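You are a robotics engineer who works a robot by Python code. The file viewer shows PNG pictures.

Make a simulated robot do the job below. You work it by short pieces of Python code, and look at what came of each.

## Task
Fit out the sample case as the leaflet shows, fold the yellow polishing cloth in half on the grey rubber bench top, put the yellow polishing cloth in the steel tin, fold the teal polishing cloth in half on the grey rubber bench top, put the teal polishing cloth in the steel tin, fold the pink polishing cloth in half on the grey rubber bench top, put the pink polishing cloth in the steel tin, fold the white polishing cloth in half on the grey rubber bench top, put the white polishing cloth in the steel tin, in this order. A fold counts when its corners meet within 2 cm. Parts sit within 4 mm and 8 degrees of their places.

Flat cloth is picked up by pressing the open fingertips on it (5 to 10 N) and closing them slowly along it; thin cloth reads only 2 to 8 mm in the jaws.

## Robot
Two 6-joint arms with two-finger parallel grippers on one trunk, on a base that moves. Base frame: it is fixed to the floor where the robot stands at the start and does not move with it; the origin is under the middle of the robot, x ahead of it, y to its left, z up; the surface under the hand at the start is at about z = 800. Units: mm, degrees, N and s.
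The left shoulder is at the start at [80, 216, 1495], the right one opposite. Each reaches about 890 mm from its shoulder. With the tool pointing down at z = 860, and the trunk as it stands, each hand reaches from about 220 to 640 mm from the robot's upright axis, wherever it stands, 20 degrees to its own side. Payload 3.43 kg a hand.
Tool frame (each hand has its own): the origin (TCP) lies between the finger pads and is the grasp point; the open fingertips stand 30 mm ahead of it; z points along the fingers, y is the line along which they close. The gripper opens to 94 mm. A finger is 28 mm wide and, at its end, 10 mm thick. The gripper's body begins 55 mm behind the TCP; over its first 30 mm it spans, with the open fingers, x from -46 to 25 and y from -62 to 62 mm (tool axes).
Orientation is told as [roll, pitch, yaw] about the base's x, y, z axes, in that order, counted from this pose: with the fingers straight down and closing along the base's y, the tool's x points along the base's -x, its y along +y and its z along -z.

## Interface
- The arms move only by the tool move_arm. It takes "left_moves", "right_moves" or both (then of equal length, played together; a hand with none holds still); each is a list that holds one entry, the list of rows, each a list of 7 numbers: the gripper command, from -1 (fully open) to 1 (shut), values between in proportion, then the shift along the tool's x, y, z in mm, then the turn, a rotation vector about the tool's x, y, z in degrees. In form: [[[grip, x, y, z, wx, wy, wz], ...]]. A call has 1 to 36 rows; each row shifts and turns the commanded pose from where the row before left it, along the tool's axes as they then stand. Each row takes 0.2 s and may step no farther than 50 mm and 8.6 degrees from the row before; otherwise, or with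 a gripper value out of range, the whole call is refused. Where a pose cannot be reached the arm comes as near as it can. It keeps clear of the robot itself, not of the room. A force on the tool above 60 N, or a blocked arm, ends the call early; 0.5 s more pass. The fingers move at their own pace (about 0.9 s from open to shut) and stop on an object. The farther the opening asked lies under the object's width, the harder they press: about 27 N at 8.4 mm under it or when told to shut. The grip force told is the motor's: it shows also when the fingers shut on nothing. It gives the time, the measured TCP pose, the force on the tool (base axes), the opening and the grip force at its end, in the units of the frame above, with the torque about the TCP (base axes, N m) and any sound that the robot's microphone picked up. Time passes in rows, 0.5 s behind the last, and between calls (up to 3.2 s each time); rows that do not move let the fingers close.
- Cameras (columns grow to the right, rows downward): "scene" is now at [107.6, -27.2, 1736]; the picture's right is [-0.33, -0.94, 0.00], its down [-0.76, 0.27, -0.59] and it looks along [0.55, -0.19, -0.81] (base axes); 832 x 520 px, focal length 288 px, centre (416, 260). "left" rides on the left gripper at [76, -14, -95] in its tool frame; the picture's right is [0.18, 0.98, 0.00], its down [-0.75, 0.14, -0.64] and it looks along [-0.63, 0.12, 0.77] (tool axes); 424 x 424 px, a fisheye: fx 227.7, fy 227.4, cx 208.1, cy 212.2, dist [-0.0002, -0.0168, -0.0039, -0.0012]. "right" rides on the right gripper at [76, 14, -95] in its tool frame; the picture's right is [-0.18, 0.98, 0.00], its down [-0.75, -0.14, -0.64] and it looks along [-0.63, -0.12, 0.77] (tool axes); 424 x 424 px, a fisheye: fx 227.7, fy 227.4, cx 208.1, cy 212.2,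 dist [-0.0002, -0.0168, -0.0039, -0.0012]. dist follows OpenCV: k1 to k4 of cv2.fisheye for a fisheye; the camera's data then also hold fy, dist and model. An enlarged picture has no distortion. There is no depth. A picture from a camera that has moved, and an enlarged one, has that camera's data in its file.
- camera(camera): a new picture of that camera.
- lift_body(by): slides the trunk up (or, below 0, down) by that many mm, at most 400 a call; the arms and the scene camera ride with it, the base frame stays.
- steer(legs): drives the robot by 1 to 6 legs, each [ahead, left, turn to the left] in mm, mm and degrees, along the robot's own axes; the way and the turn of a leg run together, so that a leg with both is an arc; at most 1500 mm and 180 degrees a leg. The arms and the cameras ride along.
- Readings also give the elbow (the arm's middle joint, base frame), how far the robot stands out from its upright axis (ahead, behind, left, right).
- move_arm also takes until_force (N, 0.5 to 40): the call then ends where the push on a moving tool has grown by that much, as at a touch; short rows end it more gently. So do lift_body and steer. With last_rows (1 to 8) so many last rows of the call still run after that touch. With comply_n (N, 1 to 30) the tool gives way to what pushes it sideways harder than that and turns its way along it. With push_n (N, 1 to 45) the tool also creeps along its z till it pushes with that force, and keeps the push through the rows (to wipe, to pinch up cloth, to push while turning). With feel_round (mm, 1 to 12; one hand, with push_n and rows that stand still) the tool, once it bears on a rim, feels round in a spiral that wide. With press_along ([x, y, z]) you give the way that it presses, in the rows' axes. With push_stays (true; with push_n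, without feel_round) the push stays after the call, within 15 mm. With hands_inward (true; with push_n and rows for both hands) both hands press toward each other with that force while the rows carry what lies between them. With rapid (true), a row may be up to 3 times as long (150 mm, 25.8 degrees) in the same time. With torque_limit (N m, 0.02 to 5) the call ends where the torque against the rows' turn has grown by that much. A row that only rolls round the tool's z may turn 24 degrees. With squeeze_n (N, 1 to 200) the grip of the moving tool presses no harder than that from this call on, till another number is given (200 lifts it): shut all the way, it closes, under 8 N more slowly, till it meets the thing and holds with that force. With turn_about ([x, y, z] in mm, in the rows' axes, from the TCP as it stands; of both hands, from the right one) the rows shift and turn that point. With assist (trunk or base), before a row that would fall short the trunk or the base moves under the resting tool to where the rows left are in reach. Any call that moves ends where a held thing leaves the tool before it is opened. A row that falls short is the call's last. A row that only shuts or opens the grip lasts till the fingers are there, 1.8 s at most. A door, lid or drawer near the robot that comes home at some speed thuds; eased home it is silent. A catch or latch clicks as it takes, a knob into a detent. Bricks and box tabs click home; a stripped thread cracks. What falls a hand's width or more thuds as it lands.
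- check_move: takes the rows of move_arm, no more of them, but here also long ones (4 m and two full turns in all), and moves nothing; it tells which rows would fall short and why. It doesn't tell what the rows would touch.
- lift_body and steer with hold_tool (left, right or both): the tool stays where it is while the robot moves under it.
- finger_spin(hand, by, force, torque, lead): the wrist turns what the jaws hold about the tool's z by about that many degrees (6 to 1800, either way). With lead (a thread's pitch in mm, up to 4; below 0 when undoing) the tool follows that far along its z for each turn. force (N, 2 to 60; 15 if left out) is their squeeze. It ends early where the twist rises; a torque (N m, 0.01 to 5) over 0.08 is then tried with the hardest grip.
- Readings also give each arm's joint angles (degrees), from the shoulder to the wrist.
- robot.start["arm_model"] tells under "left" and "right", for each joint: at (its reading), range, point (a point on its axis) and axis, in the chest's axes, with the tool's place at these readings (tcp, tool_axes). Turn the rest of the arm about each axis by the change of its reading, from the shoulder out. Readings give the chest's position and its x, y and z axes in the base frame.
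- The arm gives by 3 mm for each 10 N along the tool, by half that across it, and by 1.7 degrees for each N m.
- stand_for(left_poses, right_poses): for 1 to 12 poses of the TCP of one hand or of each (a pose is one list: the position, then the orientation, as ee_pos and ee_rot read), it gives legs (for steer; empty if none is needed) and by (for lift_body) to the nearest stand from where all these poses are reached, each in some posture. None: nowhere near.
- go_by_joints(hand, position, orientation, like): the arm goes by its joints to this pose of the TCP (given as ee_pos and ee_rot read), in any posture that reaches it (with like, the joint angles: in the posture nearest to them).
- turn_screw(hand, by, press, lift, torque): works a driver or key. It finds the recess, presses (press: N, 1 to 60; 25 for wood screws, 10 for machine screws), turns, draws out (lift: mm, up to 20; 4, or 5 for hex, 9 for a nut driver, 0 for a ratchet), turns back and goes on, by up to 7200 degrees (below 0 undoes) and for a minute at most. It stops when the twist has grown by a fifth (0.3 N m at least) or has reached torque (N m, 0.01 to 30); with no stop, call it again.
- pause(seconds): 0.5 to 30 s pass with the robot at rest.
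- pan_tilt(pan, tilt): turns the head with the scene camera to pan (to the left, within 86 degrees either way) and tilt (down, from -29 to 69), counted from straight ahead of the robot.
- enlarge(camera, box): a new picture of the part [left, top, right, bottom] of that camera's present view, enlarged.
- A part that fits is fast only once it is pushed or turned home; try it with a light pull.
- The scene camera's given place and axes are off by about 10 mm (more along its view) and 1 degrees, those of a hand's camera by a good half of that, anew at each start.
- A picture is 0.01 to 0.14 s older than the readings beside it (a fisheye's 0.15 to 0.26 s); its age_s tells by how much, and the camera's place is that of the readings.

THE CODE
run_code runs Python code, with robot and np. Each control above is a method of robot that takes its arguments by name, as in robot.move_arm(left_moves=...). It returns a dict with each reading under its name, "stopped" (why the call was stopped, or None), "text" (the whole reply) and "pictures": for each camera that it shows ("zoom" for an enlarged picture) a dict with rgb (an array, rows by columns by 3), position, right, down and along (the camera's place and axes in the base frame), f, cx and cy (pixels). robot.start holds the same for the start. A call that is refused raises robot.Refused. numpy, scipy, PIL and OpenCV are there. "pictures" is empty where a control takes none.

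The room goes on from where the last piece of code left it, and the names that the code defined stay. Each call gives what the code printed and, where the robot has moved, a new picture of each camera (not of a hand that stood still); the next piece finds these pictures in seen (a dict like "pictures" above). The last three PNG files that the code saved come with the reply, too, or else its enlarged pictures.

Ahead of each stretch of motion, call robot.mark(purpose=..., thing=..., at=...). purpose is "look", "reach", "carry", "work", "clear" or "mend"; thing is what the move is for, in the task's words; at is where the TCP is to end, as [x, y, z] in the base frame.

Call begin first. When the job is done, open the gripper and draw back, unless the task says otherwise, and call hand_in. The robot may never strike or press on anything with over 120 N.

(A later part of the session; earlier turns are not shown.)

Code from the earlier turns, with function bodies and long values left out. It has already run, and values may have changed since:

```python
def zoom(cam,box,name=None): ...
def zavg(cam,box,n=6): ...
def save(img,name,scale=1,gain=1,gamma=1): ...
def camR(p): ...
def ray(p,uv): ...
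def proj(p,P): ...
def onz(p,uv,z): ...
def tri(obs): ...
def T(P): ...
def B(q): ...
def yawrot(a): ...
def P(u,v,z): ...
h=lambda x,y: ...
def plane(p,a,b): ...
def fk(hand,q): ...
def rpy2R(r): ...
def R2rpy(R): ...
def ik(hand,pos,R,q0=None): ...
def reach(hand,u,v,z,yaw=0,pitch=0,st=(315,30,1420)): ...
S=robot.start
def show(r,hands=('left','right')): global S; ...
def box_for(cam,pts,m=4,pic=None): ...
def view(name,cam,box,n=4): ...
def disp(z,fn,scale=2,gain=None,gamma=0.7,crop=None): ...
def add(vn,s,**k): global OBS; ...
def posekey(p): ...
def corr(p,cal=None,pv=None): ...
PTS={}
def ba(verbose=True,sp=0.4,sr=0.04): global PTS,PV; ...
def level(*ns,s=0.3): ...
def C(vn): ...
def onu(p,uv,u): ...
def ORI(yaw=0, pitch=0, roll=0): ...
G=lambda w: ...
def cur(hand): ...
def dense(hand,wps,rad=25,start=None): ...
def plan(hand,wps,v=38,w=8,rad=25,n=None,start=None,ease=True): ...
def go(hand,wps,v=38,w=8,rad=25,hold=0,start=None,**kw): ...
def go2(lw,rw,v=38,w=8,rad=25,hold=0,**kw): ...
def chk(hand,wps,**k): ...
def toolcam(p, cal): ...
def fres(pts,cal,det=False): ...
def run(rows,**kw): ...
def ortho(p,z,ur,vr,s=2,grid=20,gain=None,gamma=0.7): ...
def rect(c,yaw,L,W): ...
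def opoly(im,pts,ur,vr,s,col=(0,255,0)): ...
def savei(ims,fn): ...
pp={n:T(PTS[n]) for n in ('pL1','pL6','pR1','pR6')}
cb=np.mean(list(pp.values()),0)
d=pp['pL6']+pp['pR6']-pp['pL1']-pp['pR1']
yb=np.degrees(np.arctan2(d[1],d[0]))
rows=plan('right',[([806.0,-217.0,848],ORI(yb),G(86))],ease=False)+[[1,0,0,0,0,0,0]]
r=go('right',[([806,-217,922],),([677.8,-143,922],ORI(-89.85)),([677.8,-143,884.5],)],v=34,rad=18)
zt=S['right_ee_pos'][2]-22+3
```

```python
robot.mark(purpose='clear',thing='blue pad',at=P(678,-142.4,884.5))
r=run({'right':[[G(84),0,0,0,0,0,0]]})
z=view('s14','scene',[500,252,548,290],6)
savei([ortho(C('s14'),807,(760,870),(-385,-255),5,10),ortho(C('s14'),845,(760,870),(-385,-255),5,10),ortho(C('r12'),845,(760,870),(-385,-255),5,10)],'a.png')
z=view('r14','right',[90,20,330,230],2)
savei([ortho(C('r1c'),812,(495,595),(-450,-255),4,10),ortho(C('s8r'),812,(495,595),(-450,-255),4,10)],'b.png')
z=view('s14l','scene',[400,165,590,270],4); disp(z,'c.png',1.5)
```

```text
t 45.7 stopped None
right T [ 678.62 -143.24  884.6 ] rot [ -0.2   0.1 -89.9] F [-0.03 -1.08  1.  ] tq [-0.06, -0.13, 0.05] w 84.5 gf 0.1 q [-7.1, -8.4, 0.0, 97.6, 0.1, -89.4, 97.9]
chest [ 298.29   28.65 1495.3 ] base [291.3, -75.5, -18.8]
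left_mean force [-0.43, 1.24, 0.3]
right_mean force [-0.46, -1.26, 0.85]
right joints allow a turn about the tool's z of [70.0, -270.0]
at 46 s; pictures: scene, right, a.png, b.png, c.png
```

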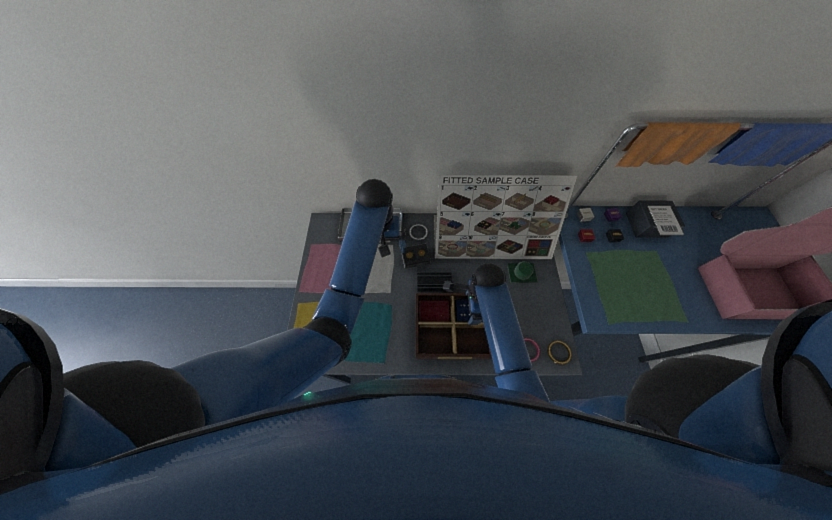

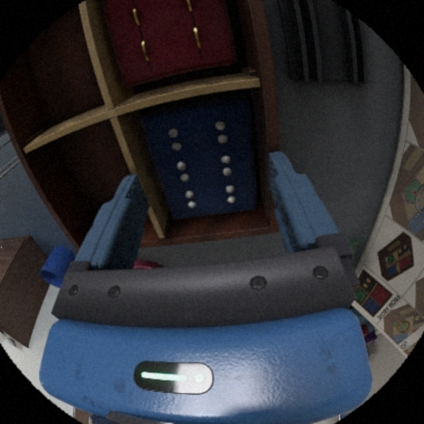

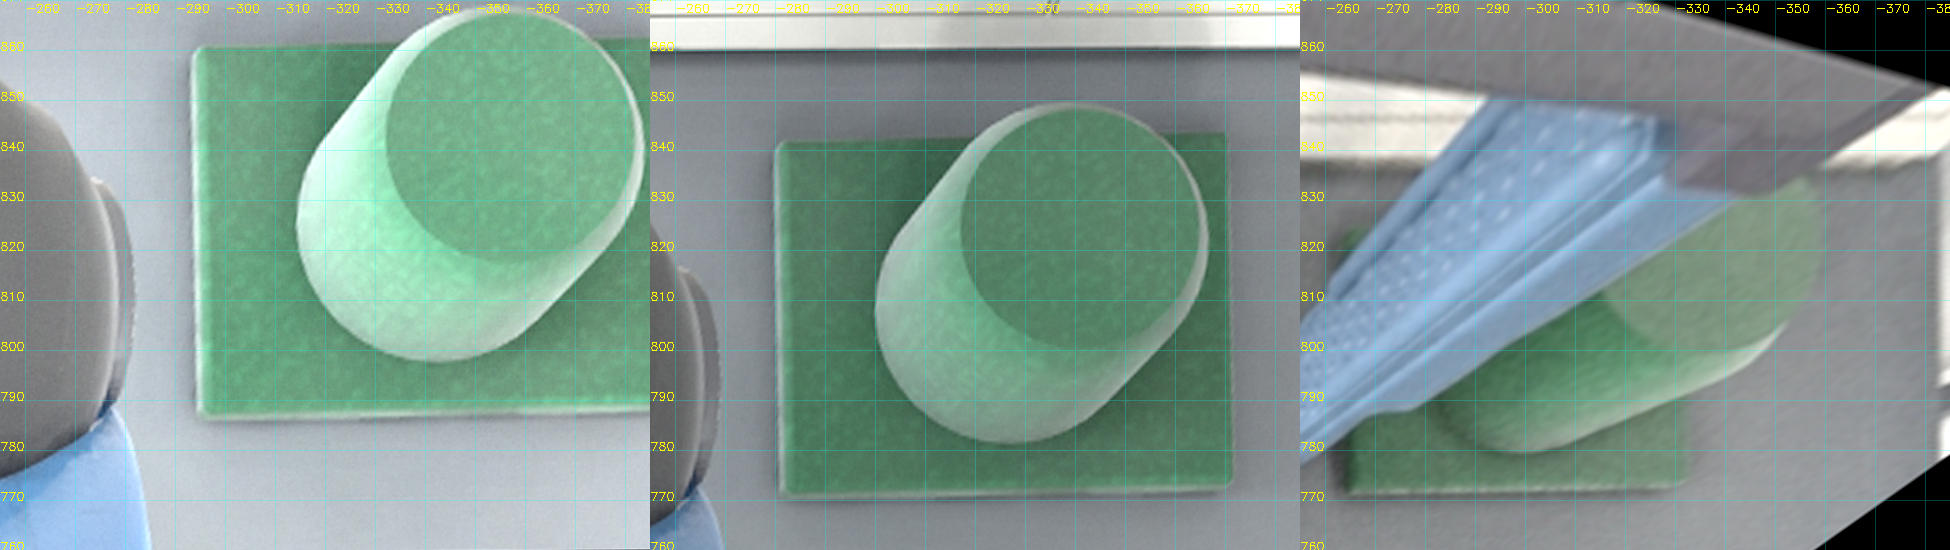

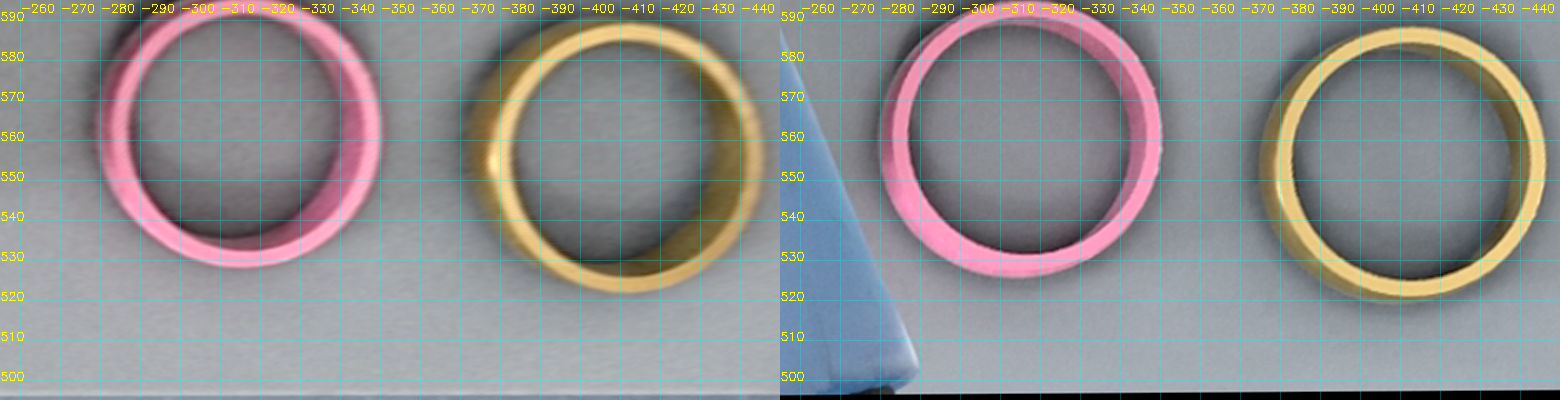

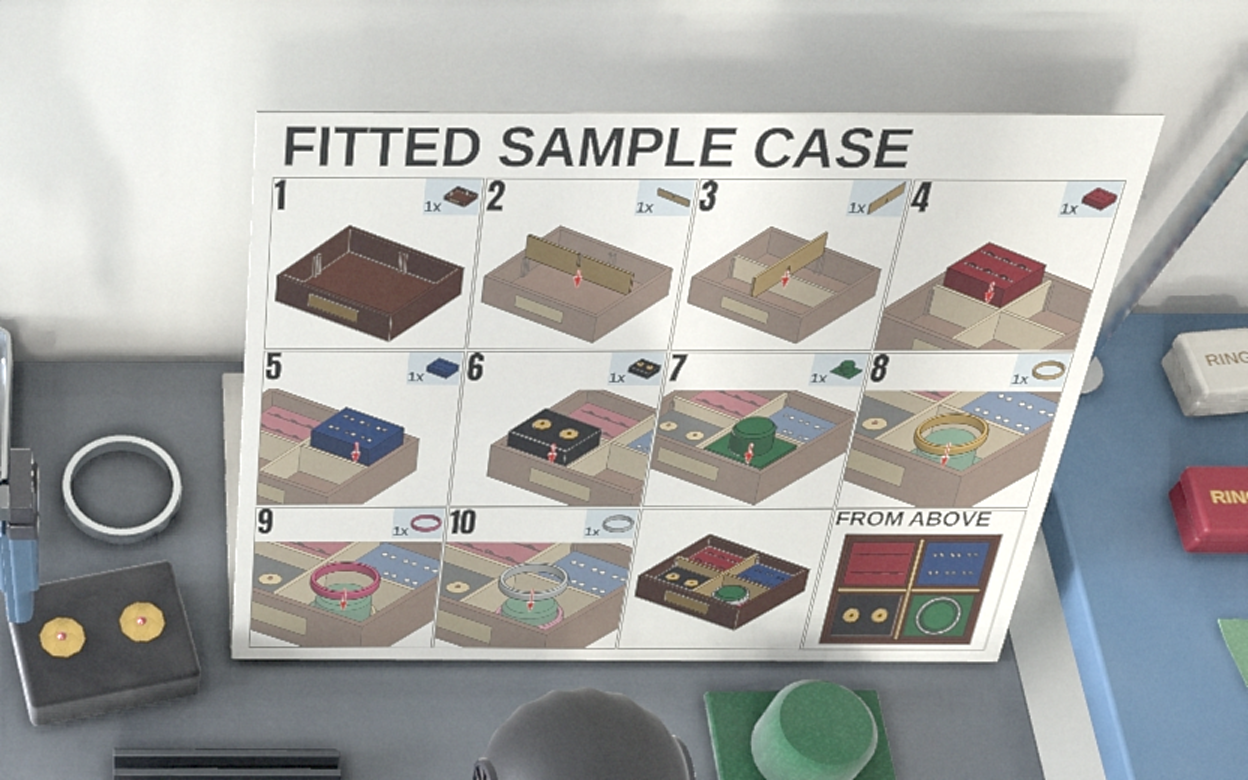

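```python
c=C('s14l')
bl=T(onz(c,(232/1.5,659/1.5),802)); d=ray(c,(257/1.5,111/1.5)); o=c['position']
print('leaflet BL',bl,'BR',T(onz(c,(1000/1.5,661/1.5),802)),'back',T(onz(c,(223/1.5,375/1.5),802)))
um=(bl[0]+T(onz(c,(223/1.5,375/1.5),802))[0])/2
print('apex',T(onu(c,(257/1.5,111/1.5),um)),T(onu(c,(1164/1.5,116/1.5),um)))
lw=[([884.6,36,995],ORI(-76.9),G(88))]
rw=[([678.6,-143.2,925],),([824.3,-341,995],ORI(1),G(78))]
robot.mark(purpose='reach',thing='black pad (left hand) and green post (right hand)',at=P(884.6,34.6,848))
r=go2(lw,rw,v=40,rad=22)
r=robot.lift_body(by=-95); show(r)
z=view('l15','left',[60,20,330,250],6); disp(z,'a.png',3)
z=view('r15','right',[60,20,330,250],6); disp(z,'b.png',3)
z=view('s15','scene',[395,270,520,385],6); disp(z,'c.png',2)
```

```text
leaflet BL [881.15 -37.41 802.  ] BR [ 883.41 -461.64  802.  ] back [1072.07  -36.65  802.  ]
apex [ 976.61  -29.89 1122.9 ] [ 976.61 -413.63 1123.98]
t 49.1 stopped None
left T [884.58  36.44 995.  ] rot [  0.    0.1 -76.9] F [ 2.49  0.48 -0.3 ] tq [0.14, 0.37, -0.04] w 87.3 gf 0.0 q [-23.3, 33.8, 0.0, 60.2, -0.1, -94.1, -54.6]
right T [ 823.92 -340.43  995.3 ] rot [-0.3  0.1  1. ] F [-0.39 -1.85 -0.7 ] tq [-0.1, 0.03, 0.0] w 78.5 gf 0.0 q [20.2, 18.7, 0.0, 84.5, -0.3, -103.2, -20.2]
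chest [ 297.87   28.92 1495.3 ] base [291.3, -75.5, -18.8]
left joints allow a turn about the tool's z of [110.0, -220.0]
right joints allow a turn about the tool's z of [190.0, -150.0]
t 50.8 stopped None
left T [884.51  35.46 899.7 ] rot [  0.    0.1 -76.9] F [ 3.57  0.13 -0.7 ] tq [0.09, 0.47, -0.08] w 87.3 gf 0.1 q [-23.4, 33.8, 0.0, 60.2, -0.1, -94.1, -54.5]
right T [ 824.04 -340.18  901.3 ] rot [-0.3  0.1  0.9] F [ 0.37 -1.89 -0.7 ] tq [-0.08, -0.02, 0.1] w 78.5 gf 0.1 q [20.1, 18.6, 0.0, 84.8, -0.3, -103.4, -20.1]
chest [ 298.1    28.58 1399.9 ] base [291.3, -75.6, -18.8]
at 51 s; pictures: scene, right, left, a.png, b.png, c.png
```

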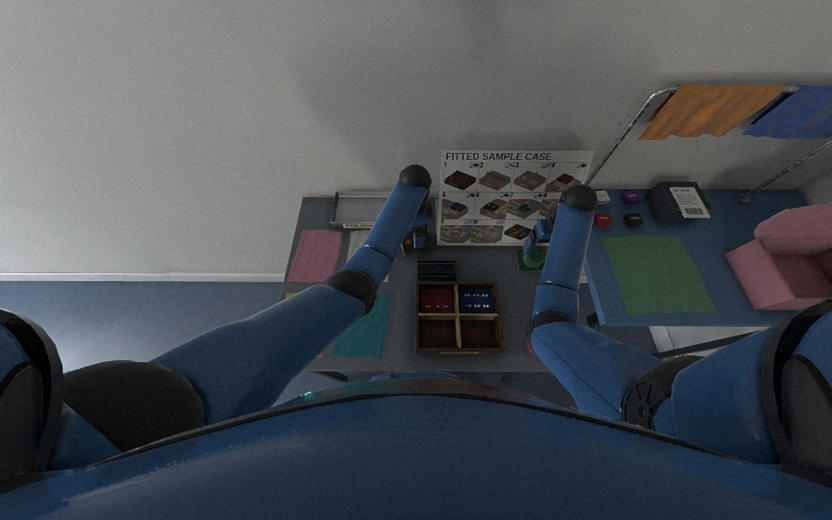

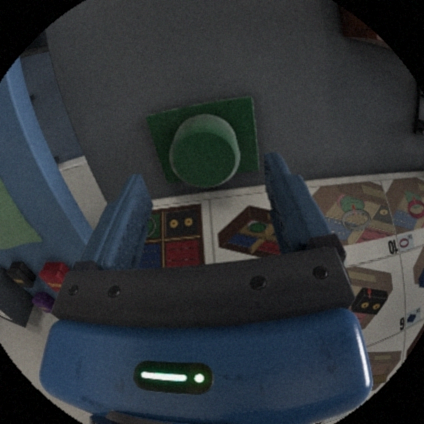

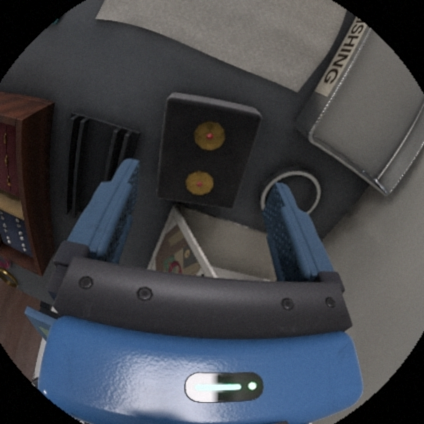

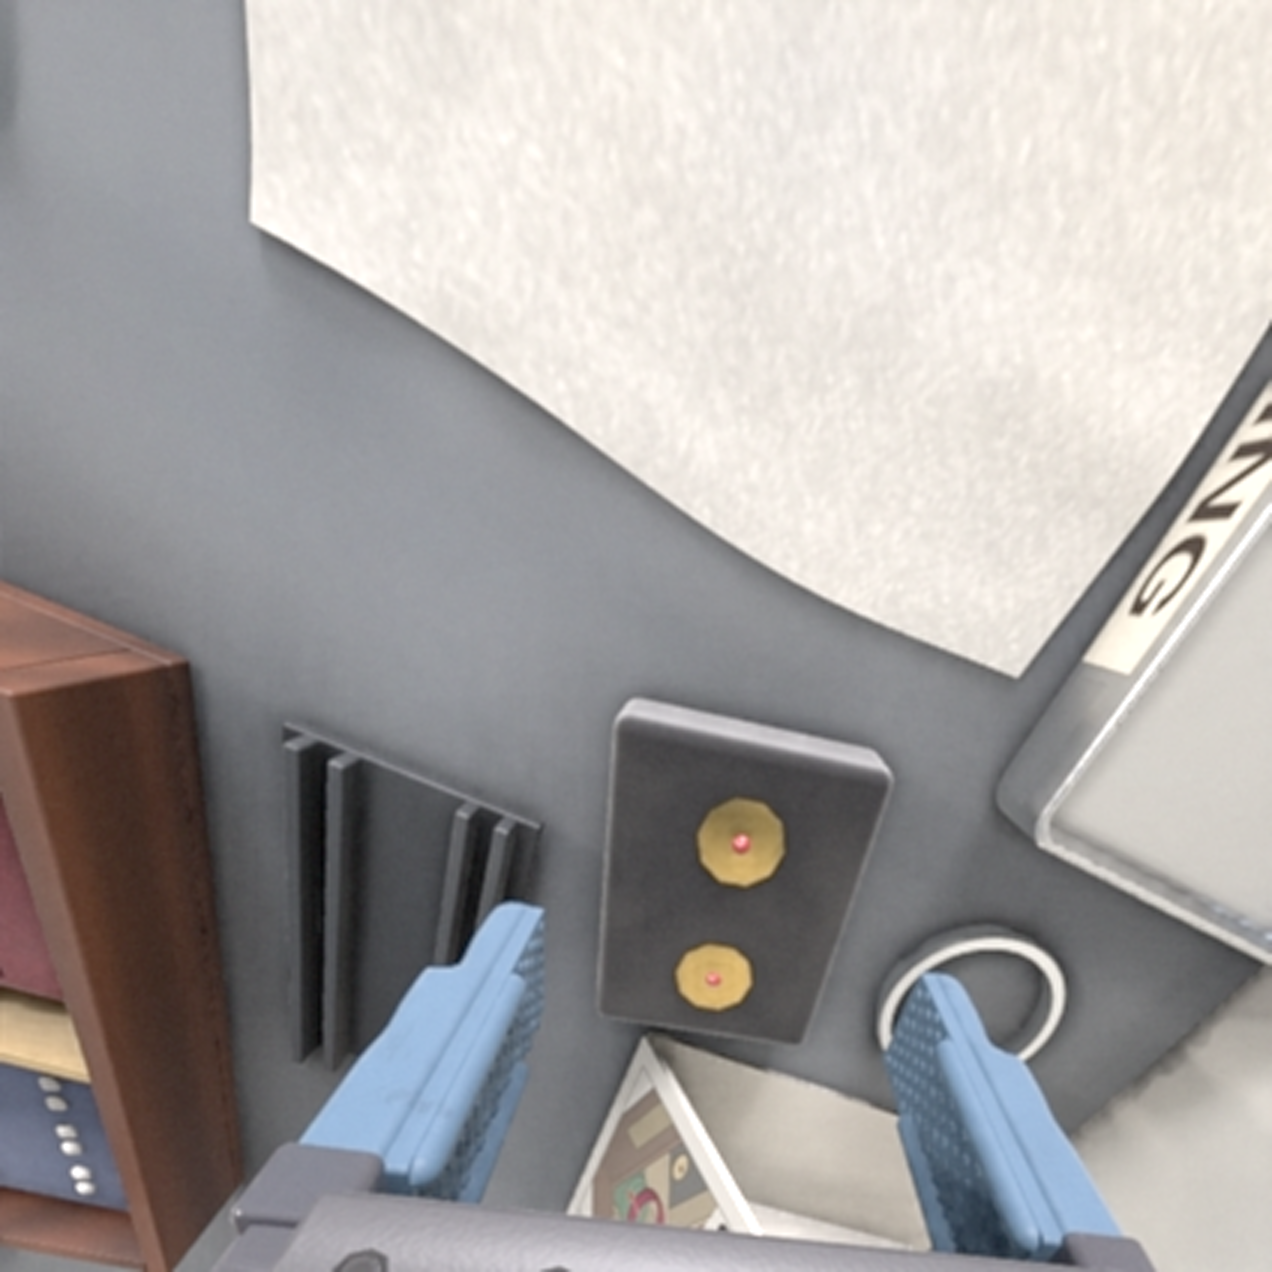

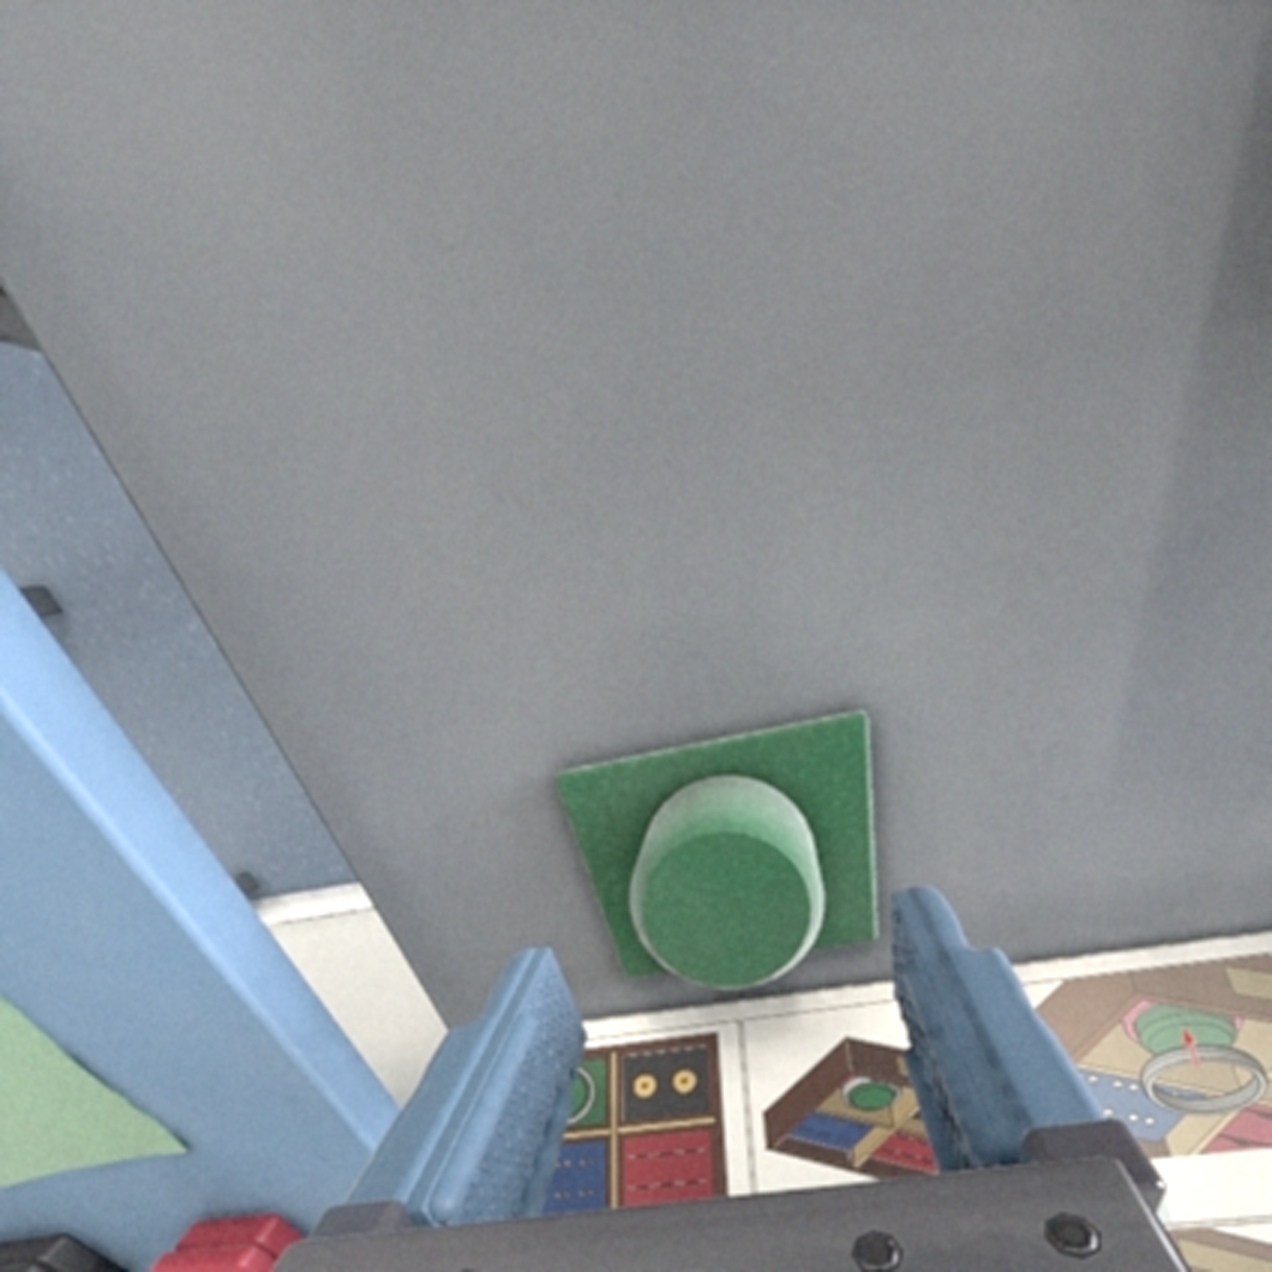

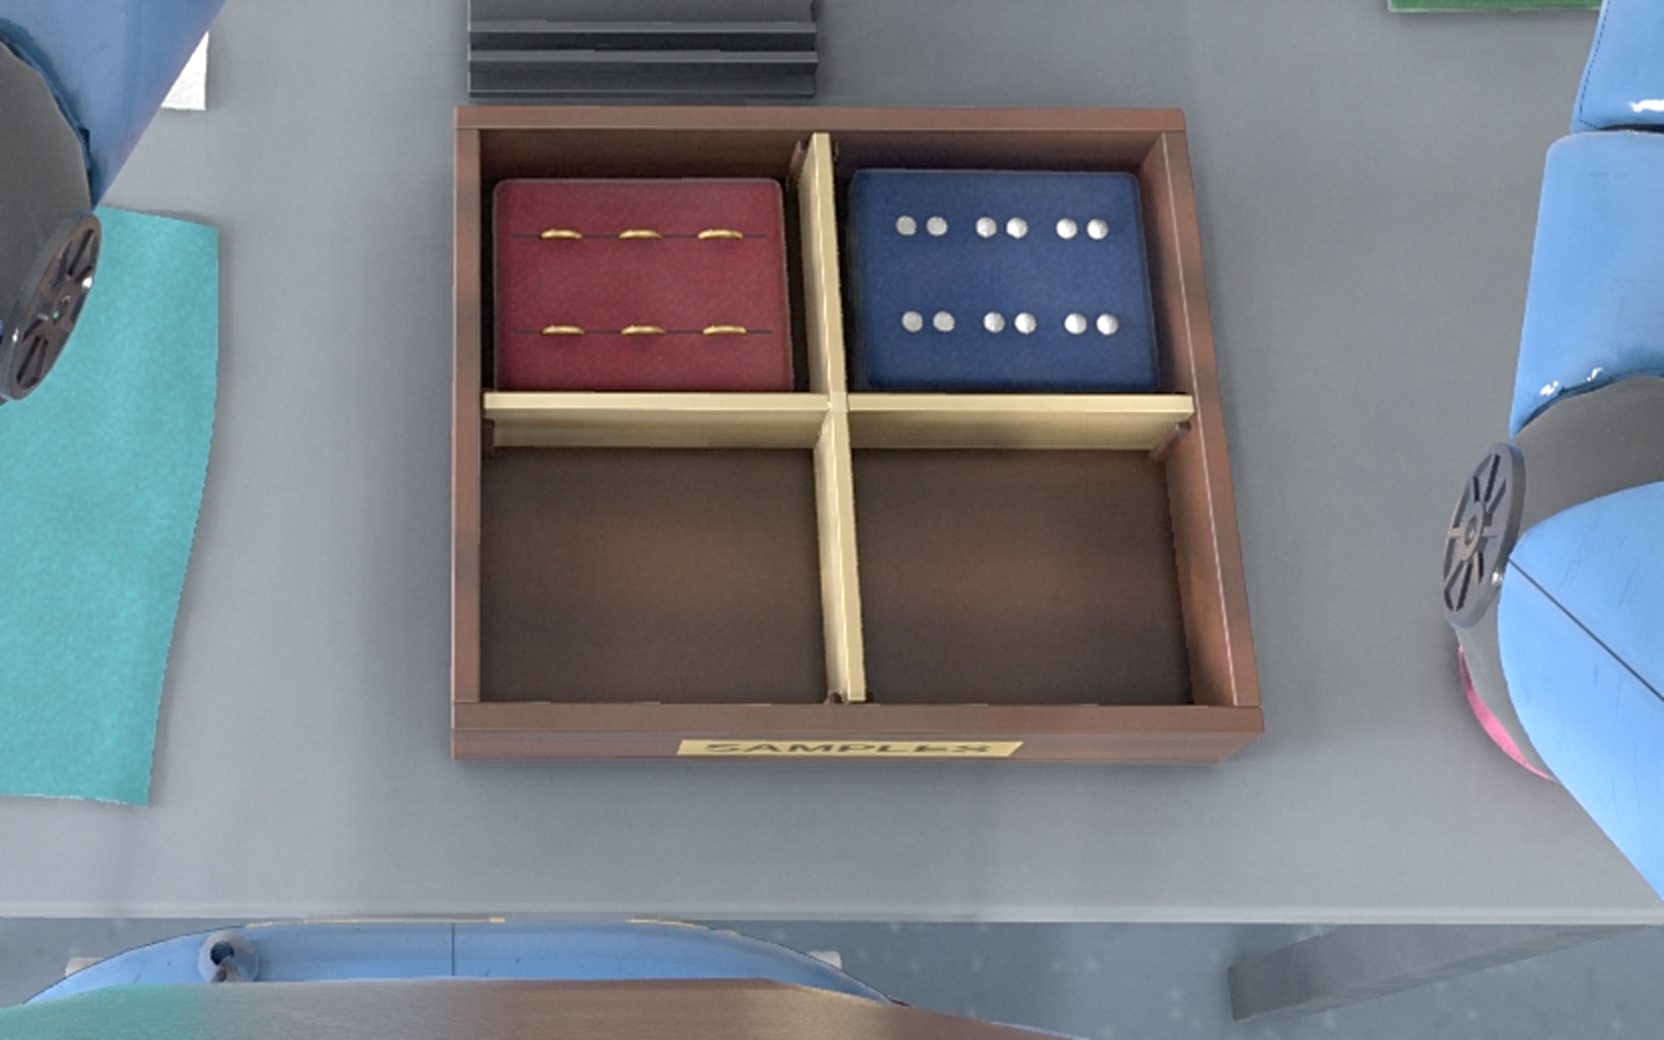

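```python
add('l15',3,gL=(741,843),gR=(713,979),wFR=(250,222),wBR=(1019,677),cBL=(10,697))
add('s15',2,cBL=(455,106),cBR=(1183,109),cFL=(452,730),cFR=(1264,734),iBL=(480,129),iBR=(1163,133),iFL=(479,701),iFR=(1234,706),wFR=(205,109),tBR=(218,228),tFR=(148,806))
ba(False)
for n in ('iBL','iBR','iFL','iFR','gL','gR','wFR','wBR'): print(n,T(PTS[n]))
c=C('s15')
print('case',[T(onz(c,np.array(q)/2,852.4)) for q in [(480,129),(1163,133),(479,701),(1234,706)]])
print('blue',np.mean([T(onz(c,np.array(q)/2,836.3)) for q in [(906,225),(1098,229),(912,321),(1107,324)]],0))
print('red',np.mean([T(onz(c,np.array(q)/2,833.3)) for q in [(513,236),(767,236),(514,332),(772,332)]],0))
savei([ortho(C('l15'),826,(825,945),(-25,95),5,10),ortho(C('l15'),812,(935,1055),(-30,90),5,10),ortho(C('s14l'),812,(935,1055),(-30,90),5,10)],'a.png')
savei([ortho(C('r15'),807,(770,880),(-400,-280),5,10),ortho(C('r15'),843,(770,880),(-400,-280),5,10),ortho(C('s14'),843,(770,880),(-400,-280),5,10)],'b.png')
```

```text
scene [-1.11 -4.26 -2.84 -1.1   0.35  0.38] +- [2.22 2.52 1.5  0.16 0.14 0.1 ]
left [ 0.98 -4.39 -2.98  0.41  0.38 -0.06] +- [0.37 0.6  0.8  0.15 0.11 0.09]
right [ 3.89 -0.59 -2.45 -0.05 -0.36 -0.6 ] +- [0.27 0.54 0.77 0.1  0.08 0.09]
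rms px 0.5120626105180683 [('r1b', 'rRf', array([-1.7, -0.1])), ('r1c', 'fFR', array([-1.4,  0.8]))]
iBL [720.41  24.44 852.8 ]
iBR [ 721.23 -195.86  852.32]
iFL [541.06  24.12 852.36]
iFR [ 541.66 -196.6   852.38]
gL [879.33  56.51 830.26]
gR [888.69  13.83 830.99]
wFR [747.94 118.63 801.83]
wBR [934.13 119.26 801.99]
case [array([720.67,  24.25, 852.4 ]), array([ 721.15, -196.14,  852.4 ]), array([541.26,  23.92, 852.4 ]), array([ 541.6 , -196.13,  852.4 ])]
blue [ 678.5 -144.7  836.3]
red [675.44 -28.01 833.3 ]
at 51 s; pictures: a.png, b.png
```

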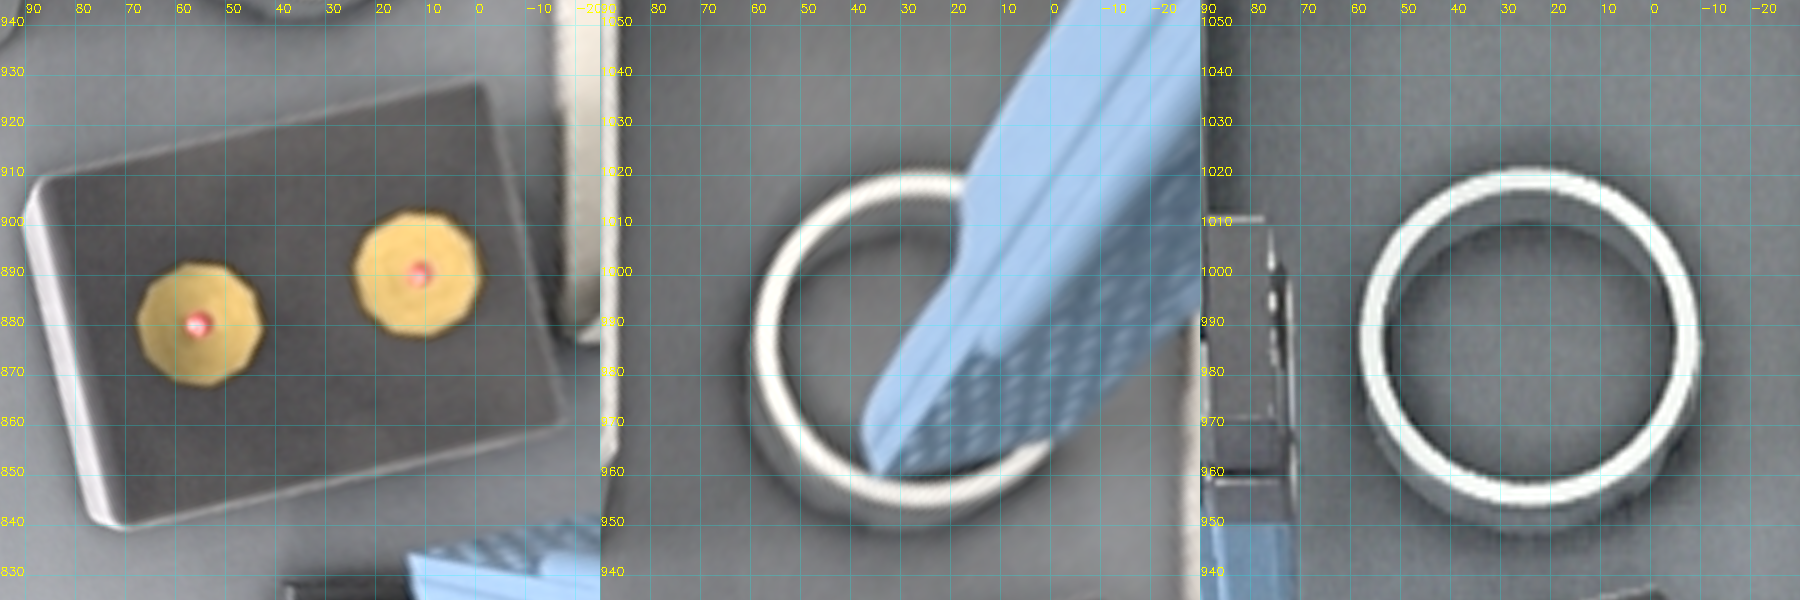

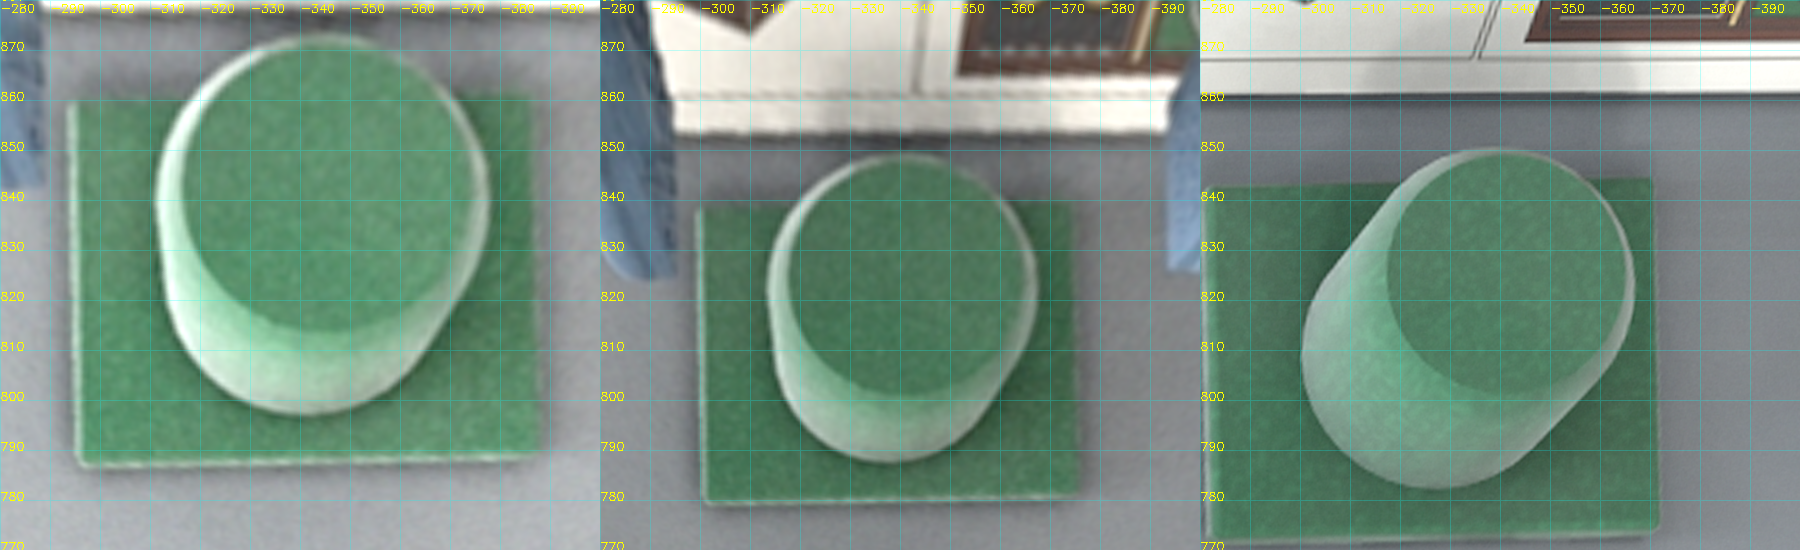

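```python
r=go2([([884.2,34.8,848],ORI(-77),G(86))],[([824.3,-340.6,849],ORI(1.1),G(70))],v=22)
r=run({'left':[[1,0,0,0,0,0,0]],'right':[[1,0,0,0,0,0,0]]},squeeze_n=11)
assert 65<r['left_gripper_width']<78 and 48<r['right_gripper_width']<60
wp=[([884.2,34.8,918],),([584.8,-29.7,918],ORI(-89.85)),([584.8,-29.7,884.5],)]
chk('left',wp,v=34,rad=15)
```

```text
t 52.3 stopped None
left T [884.3   35.17 848.6 ] rot [  0.    0.1 -76.9] F [ 2.57 -1.51 -0.7 ] tq [0.34, 0.31, -0.03] w 87.3 gf 0.1 q [-23.4, 35.4, 0.0, 48.2, -0.1, -83.7, -54.4]
right T [ 823.8  -340.69  848.  ] rot [ 0.2 -0.1  1.3] F [ 0.8  -2.79  0.  ] tq [0.24, -0.14, 0.13] w 69.3 gf 0.0 q [20.4, 18.3, 0.0, 75.8, 0.2, -94.0, -20.7]
chest [ 298.26   28.43 1399.9 ] base [291.3, -75.5, -18.8]
left joints allow a turn about the tool's z of [110.0, -220.0]
right joints allow a turn about the tool's z of [190.0, -150.0]
t 53.7 stopped None
left T [884.57  34.73 848.3 ] rot [ -0.2   0.  -76.9] F [0.4  1.53 0.4 ] tq [-0.08, 0.31, 0.0] w 73.5 gf 10.3 q [-23.4, 35.6, 0.0, 47.8, 0.1, -83.5, -54.5]
right T [ 824.44 -340.99  848.5 ] rot [0.2 0.  1.3] F [-0.21 -2.63 -0.7 ] tq [0.11, -0.24, 0.1] w 55.2 gf 9.6 q [20.4, 18.5, 0.0, 75.6, 0.2, -94.2, -20.7]
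chest [ 298.36   28.46 1399.9 ] base [291.3, -75.5, -18.8]
left_mean force [1.34, -1.58, -0.58]
right_mean force [-0.79, -2.73, -0.28]
left joints allow a turn about the tool's z of [110.0, -220.0]
right joints allow a turn about the tool's z of [190.0, -150.0]
every row is in reach
at 54 s; pictures: scene, right, left
```

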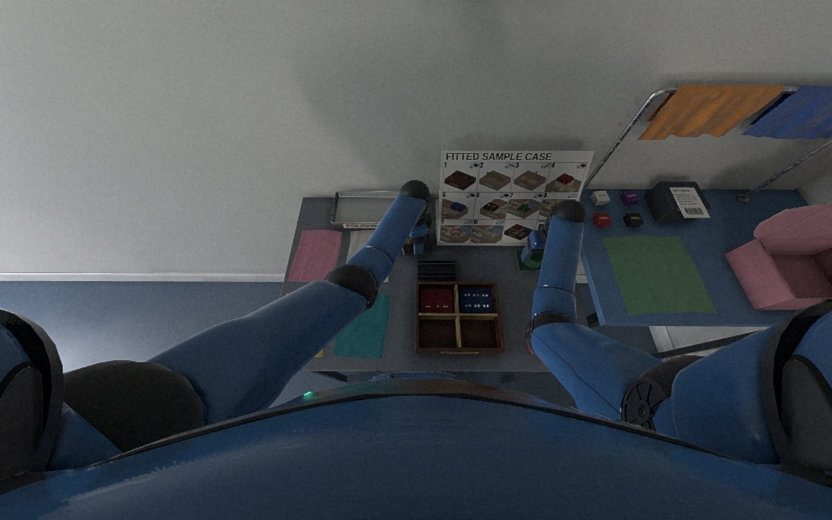

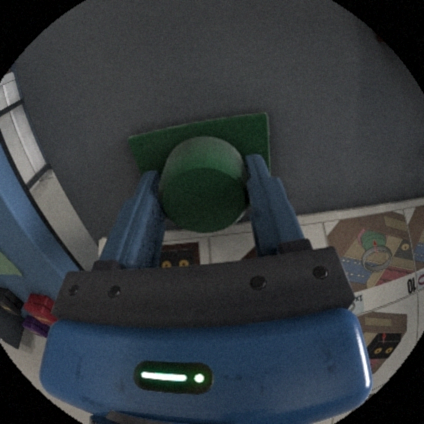

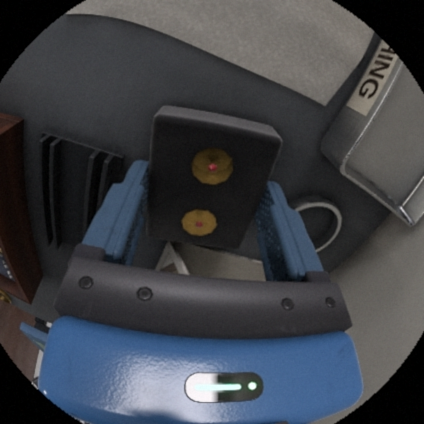

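```python
robot.mark(purpose='carry',thing='black pad',at=P(584.8,-29.7,884.5))
r=go('left',wp,v=34,rad=15)
z=view('l16','left',[80,20,330,250],6)
z=view('s16','scene',[405,275,515,365],6)
zt=S['left_ee_pos'][2]-22
savei([ortho(C('l16'),zt,(530,645),(-95,35),5,10),ortho(C('l16'),852.4,(530,645),(-95,35),5,10),ortho(C('s16'),zt,(530,645),(-95,35),5,10)],'a.png')
```

```text
t 56.8 stopped None
left T [584.53 -29.77 883.2 ] rot [  0.    0.1 -89.8] F [ 0.86 -0.32 -0.8 ] tq [0.14, 0.17, -0.09] w 73.4 gf 10.0 q [-53.7, -1.0, 0.0, 106.9, -0.1, -106.0, -37.1]
chest [ 298.62   28.34 1399.9 ] base [291.3, -75.5, -18.8]
left joints allow a turn about the tool's z of [130.0, -210.0]
at 57 s; pictures: scene, left, a.png
```

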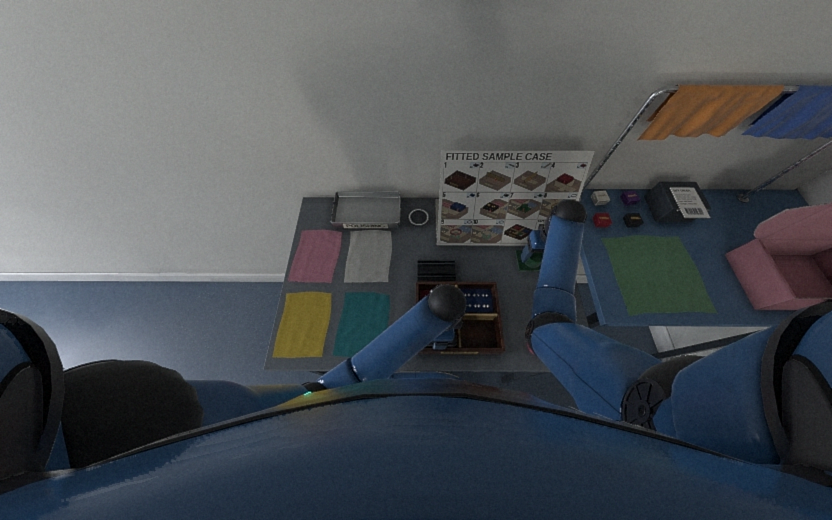

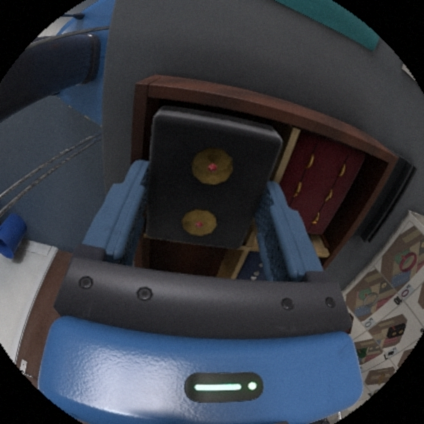

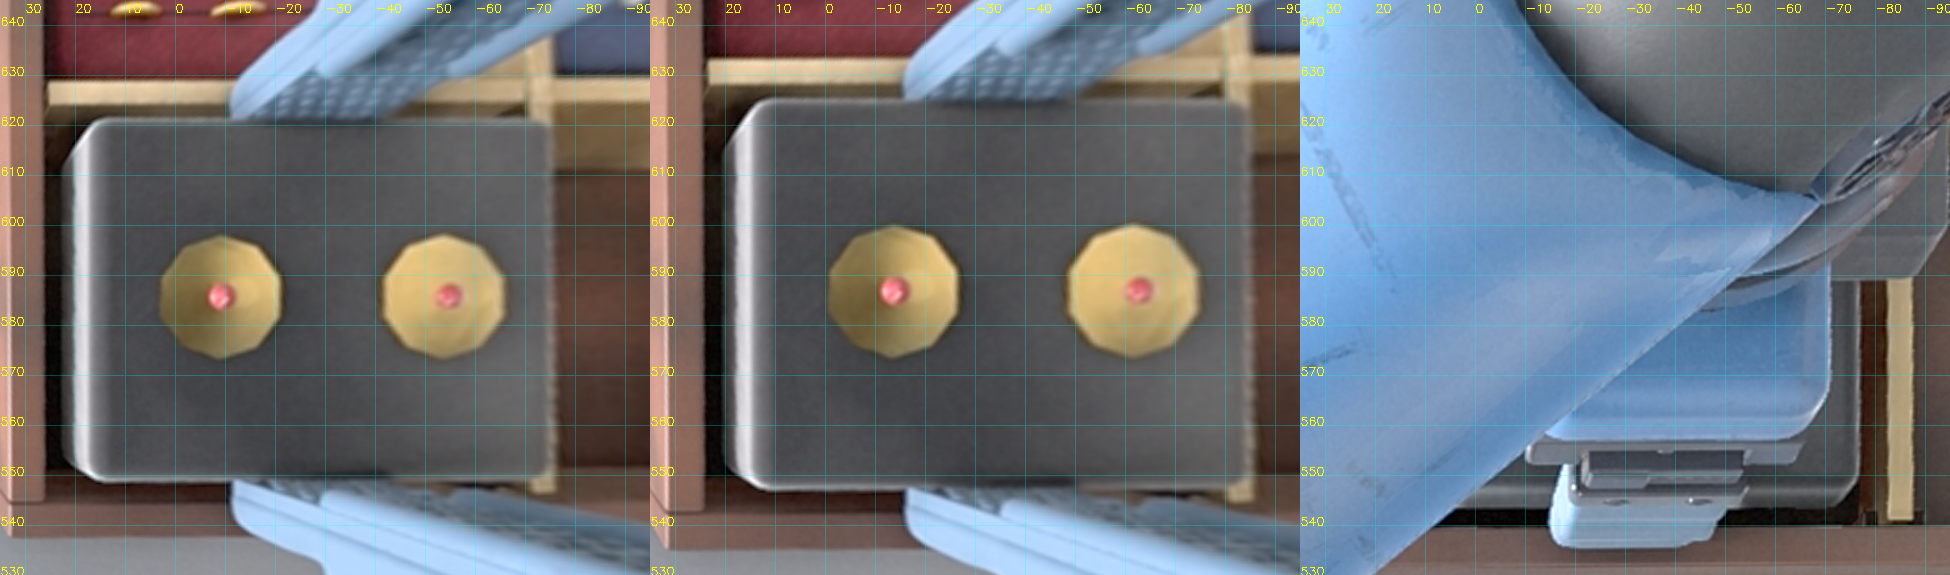

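```python
z=view('s16c','scene',[262,185,412,365],6)
z=view('s16n','scene',[266,283,396,365],6)
z=view('s16f','scene',[282,186,432,290],6)
rows=plan('left',[([585.6,-29.8,883.6],)],ease=False)+[[1,0,0,0,0,0,0]]
r=run({'left':rows})
robot.mark(purpose='clear',thing='black pad',at=P(585.6,-29.8,883.6))
r=run({'left':[[G(84),0,0,0,0,0,0]]})
savei([ortho(C('s16n'),802.5,(510,740),(90,450),3,10)],'a.png')
savei([ortho(C('s16f'),802.5,(730,1120),(70,450),3,10)],'b.png')
```

```text
t 57.2 stopped None
left T [585.54 -29.62 883.9 ] rot [  0.    0.1 -89.8] F [ 0.68 -0.71 -1.2 ] tq [0.11, 0.11, -0.04] w 73.4 gf 9.4 q [-53.6, -0.9, 0.0, 106.9, -0.1, -106.1, -37.2]
chest [ 298.36   28.46 1399.9 ] base [291.3, -75.5, -18.8]
left joints allow a turn about the tool's z of [130.0, -210.0]
t 57.8 stopped None
left T [585.89 -29.7  883.5 ] rot [  0.    0.2 -89.8] F [ 0.65 -0.61 -0.8 ] tq [0.01, 0.11, -0.02] w 84.4 gf 0.1 q [-53.5, -0.8, 0.0, 106.8, -0.1, -106.0, -37.3]
chest [ 298.36   28.46 1399.9 ] base [291.3, -75.5, -18.8]
left_mean force [0.42, -0.89, -1.05]
right_mean force [-0.66, -1.92, -0.41]
left joints allow a turn about the tool's z of [130.0, -210.0]
at 58 s; pictures: scene, left, a.png, b.png
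```

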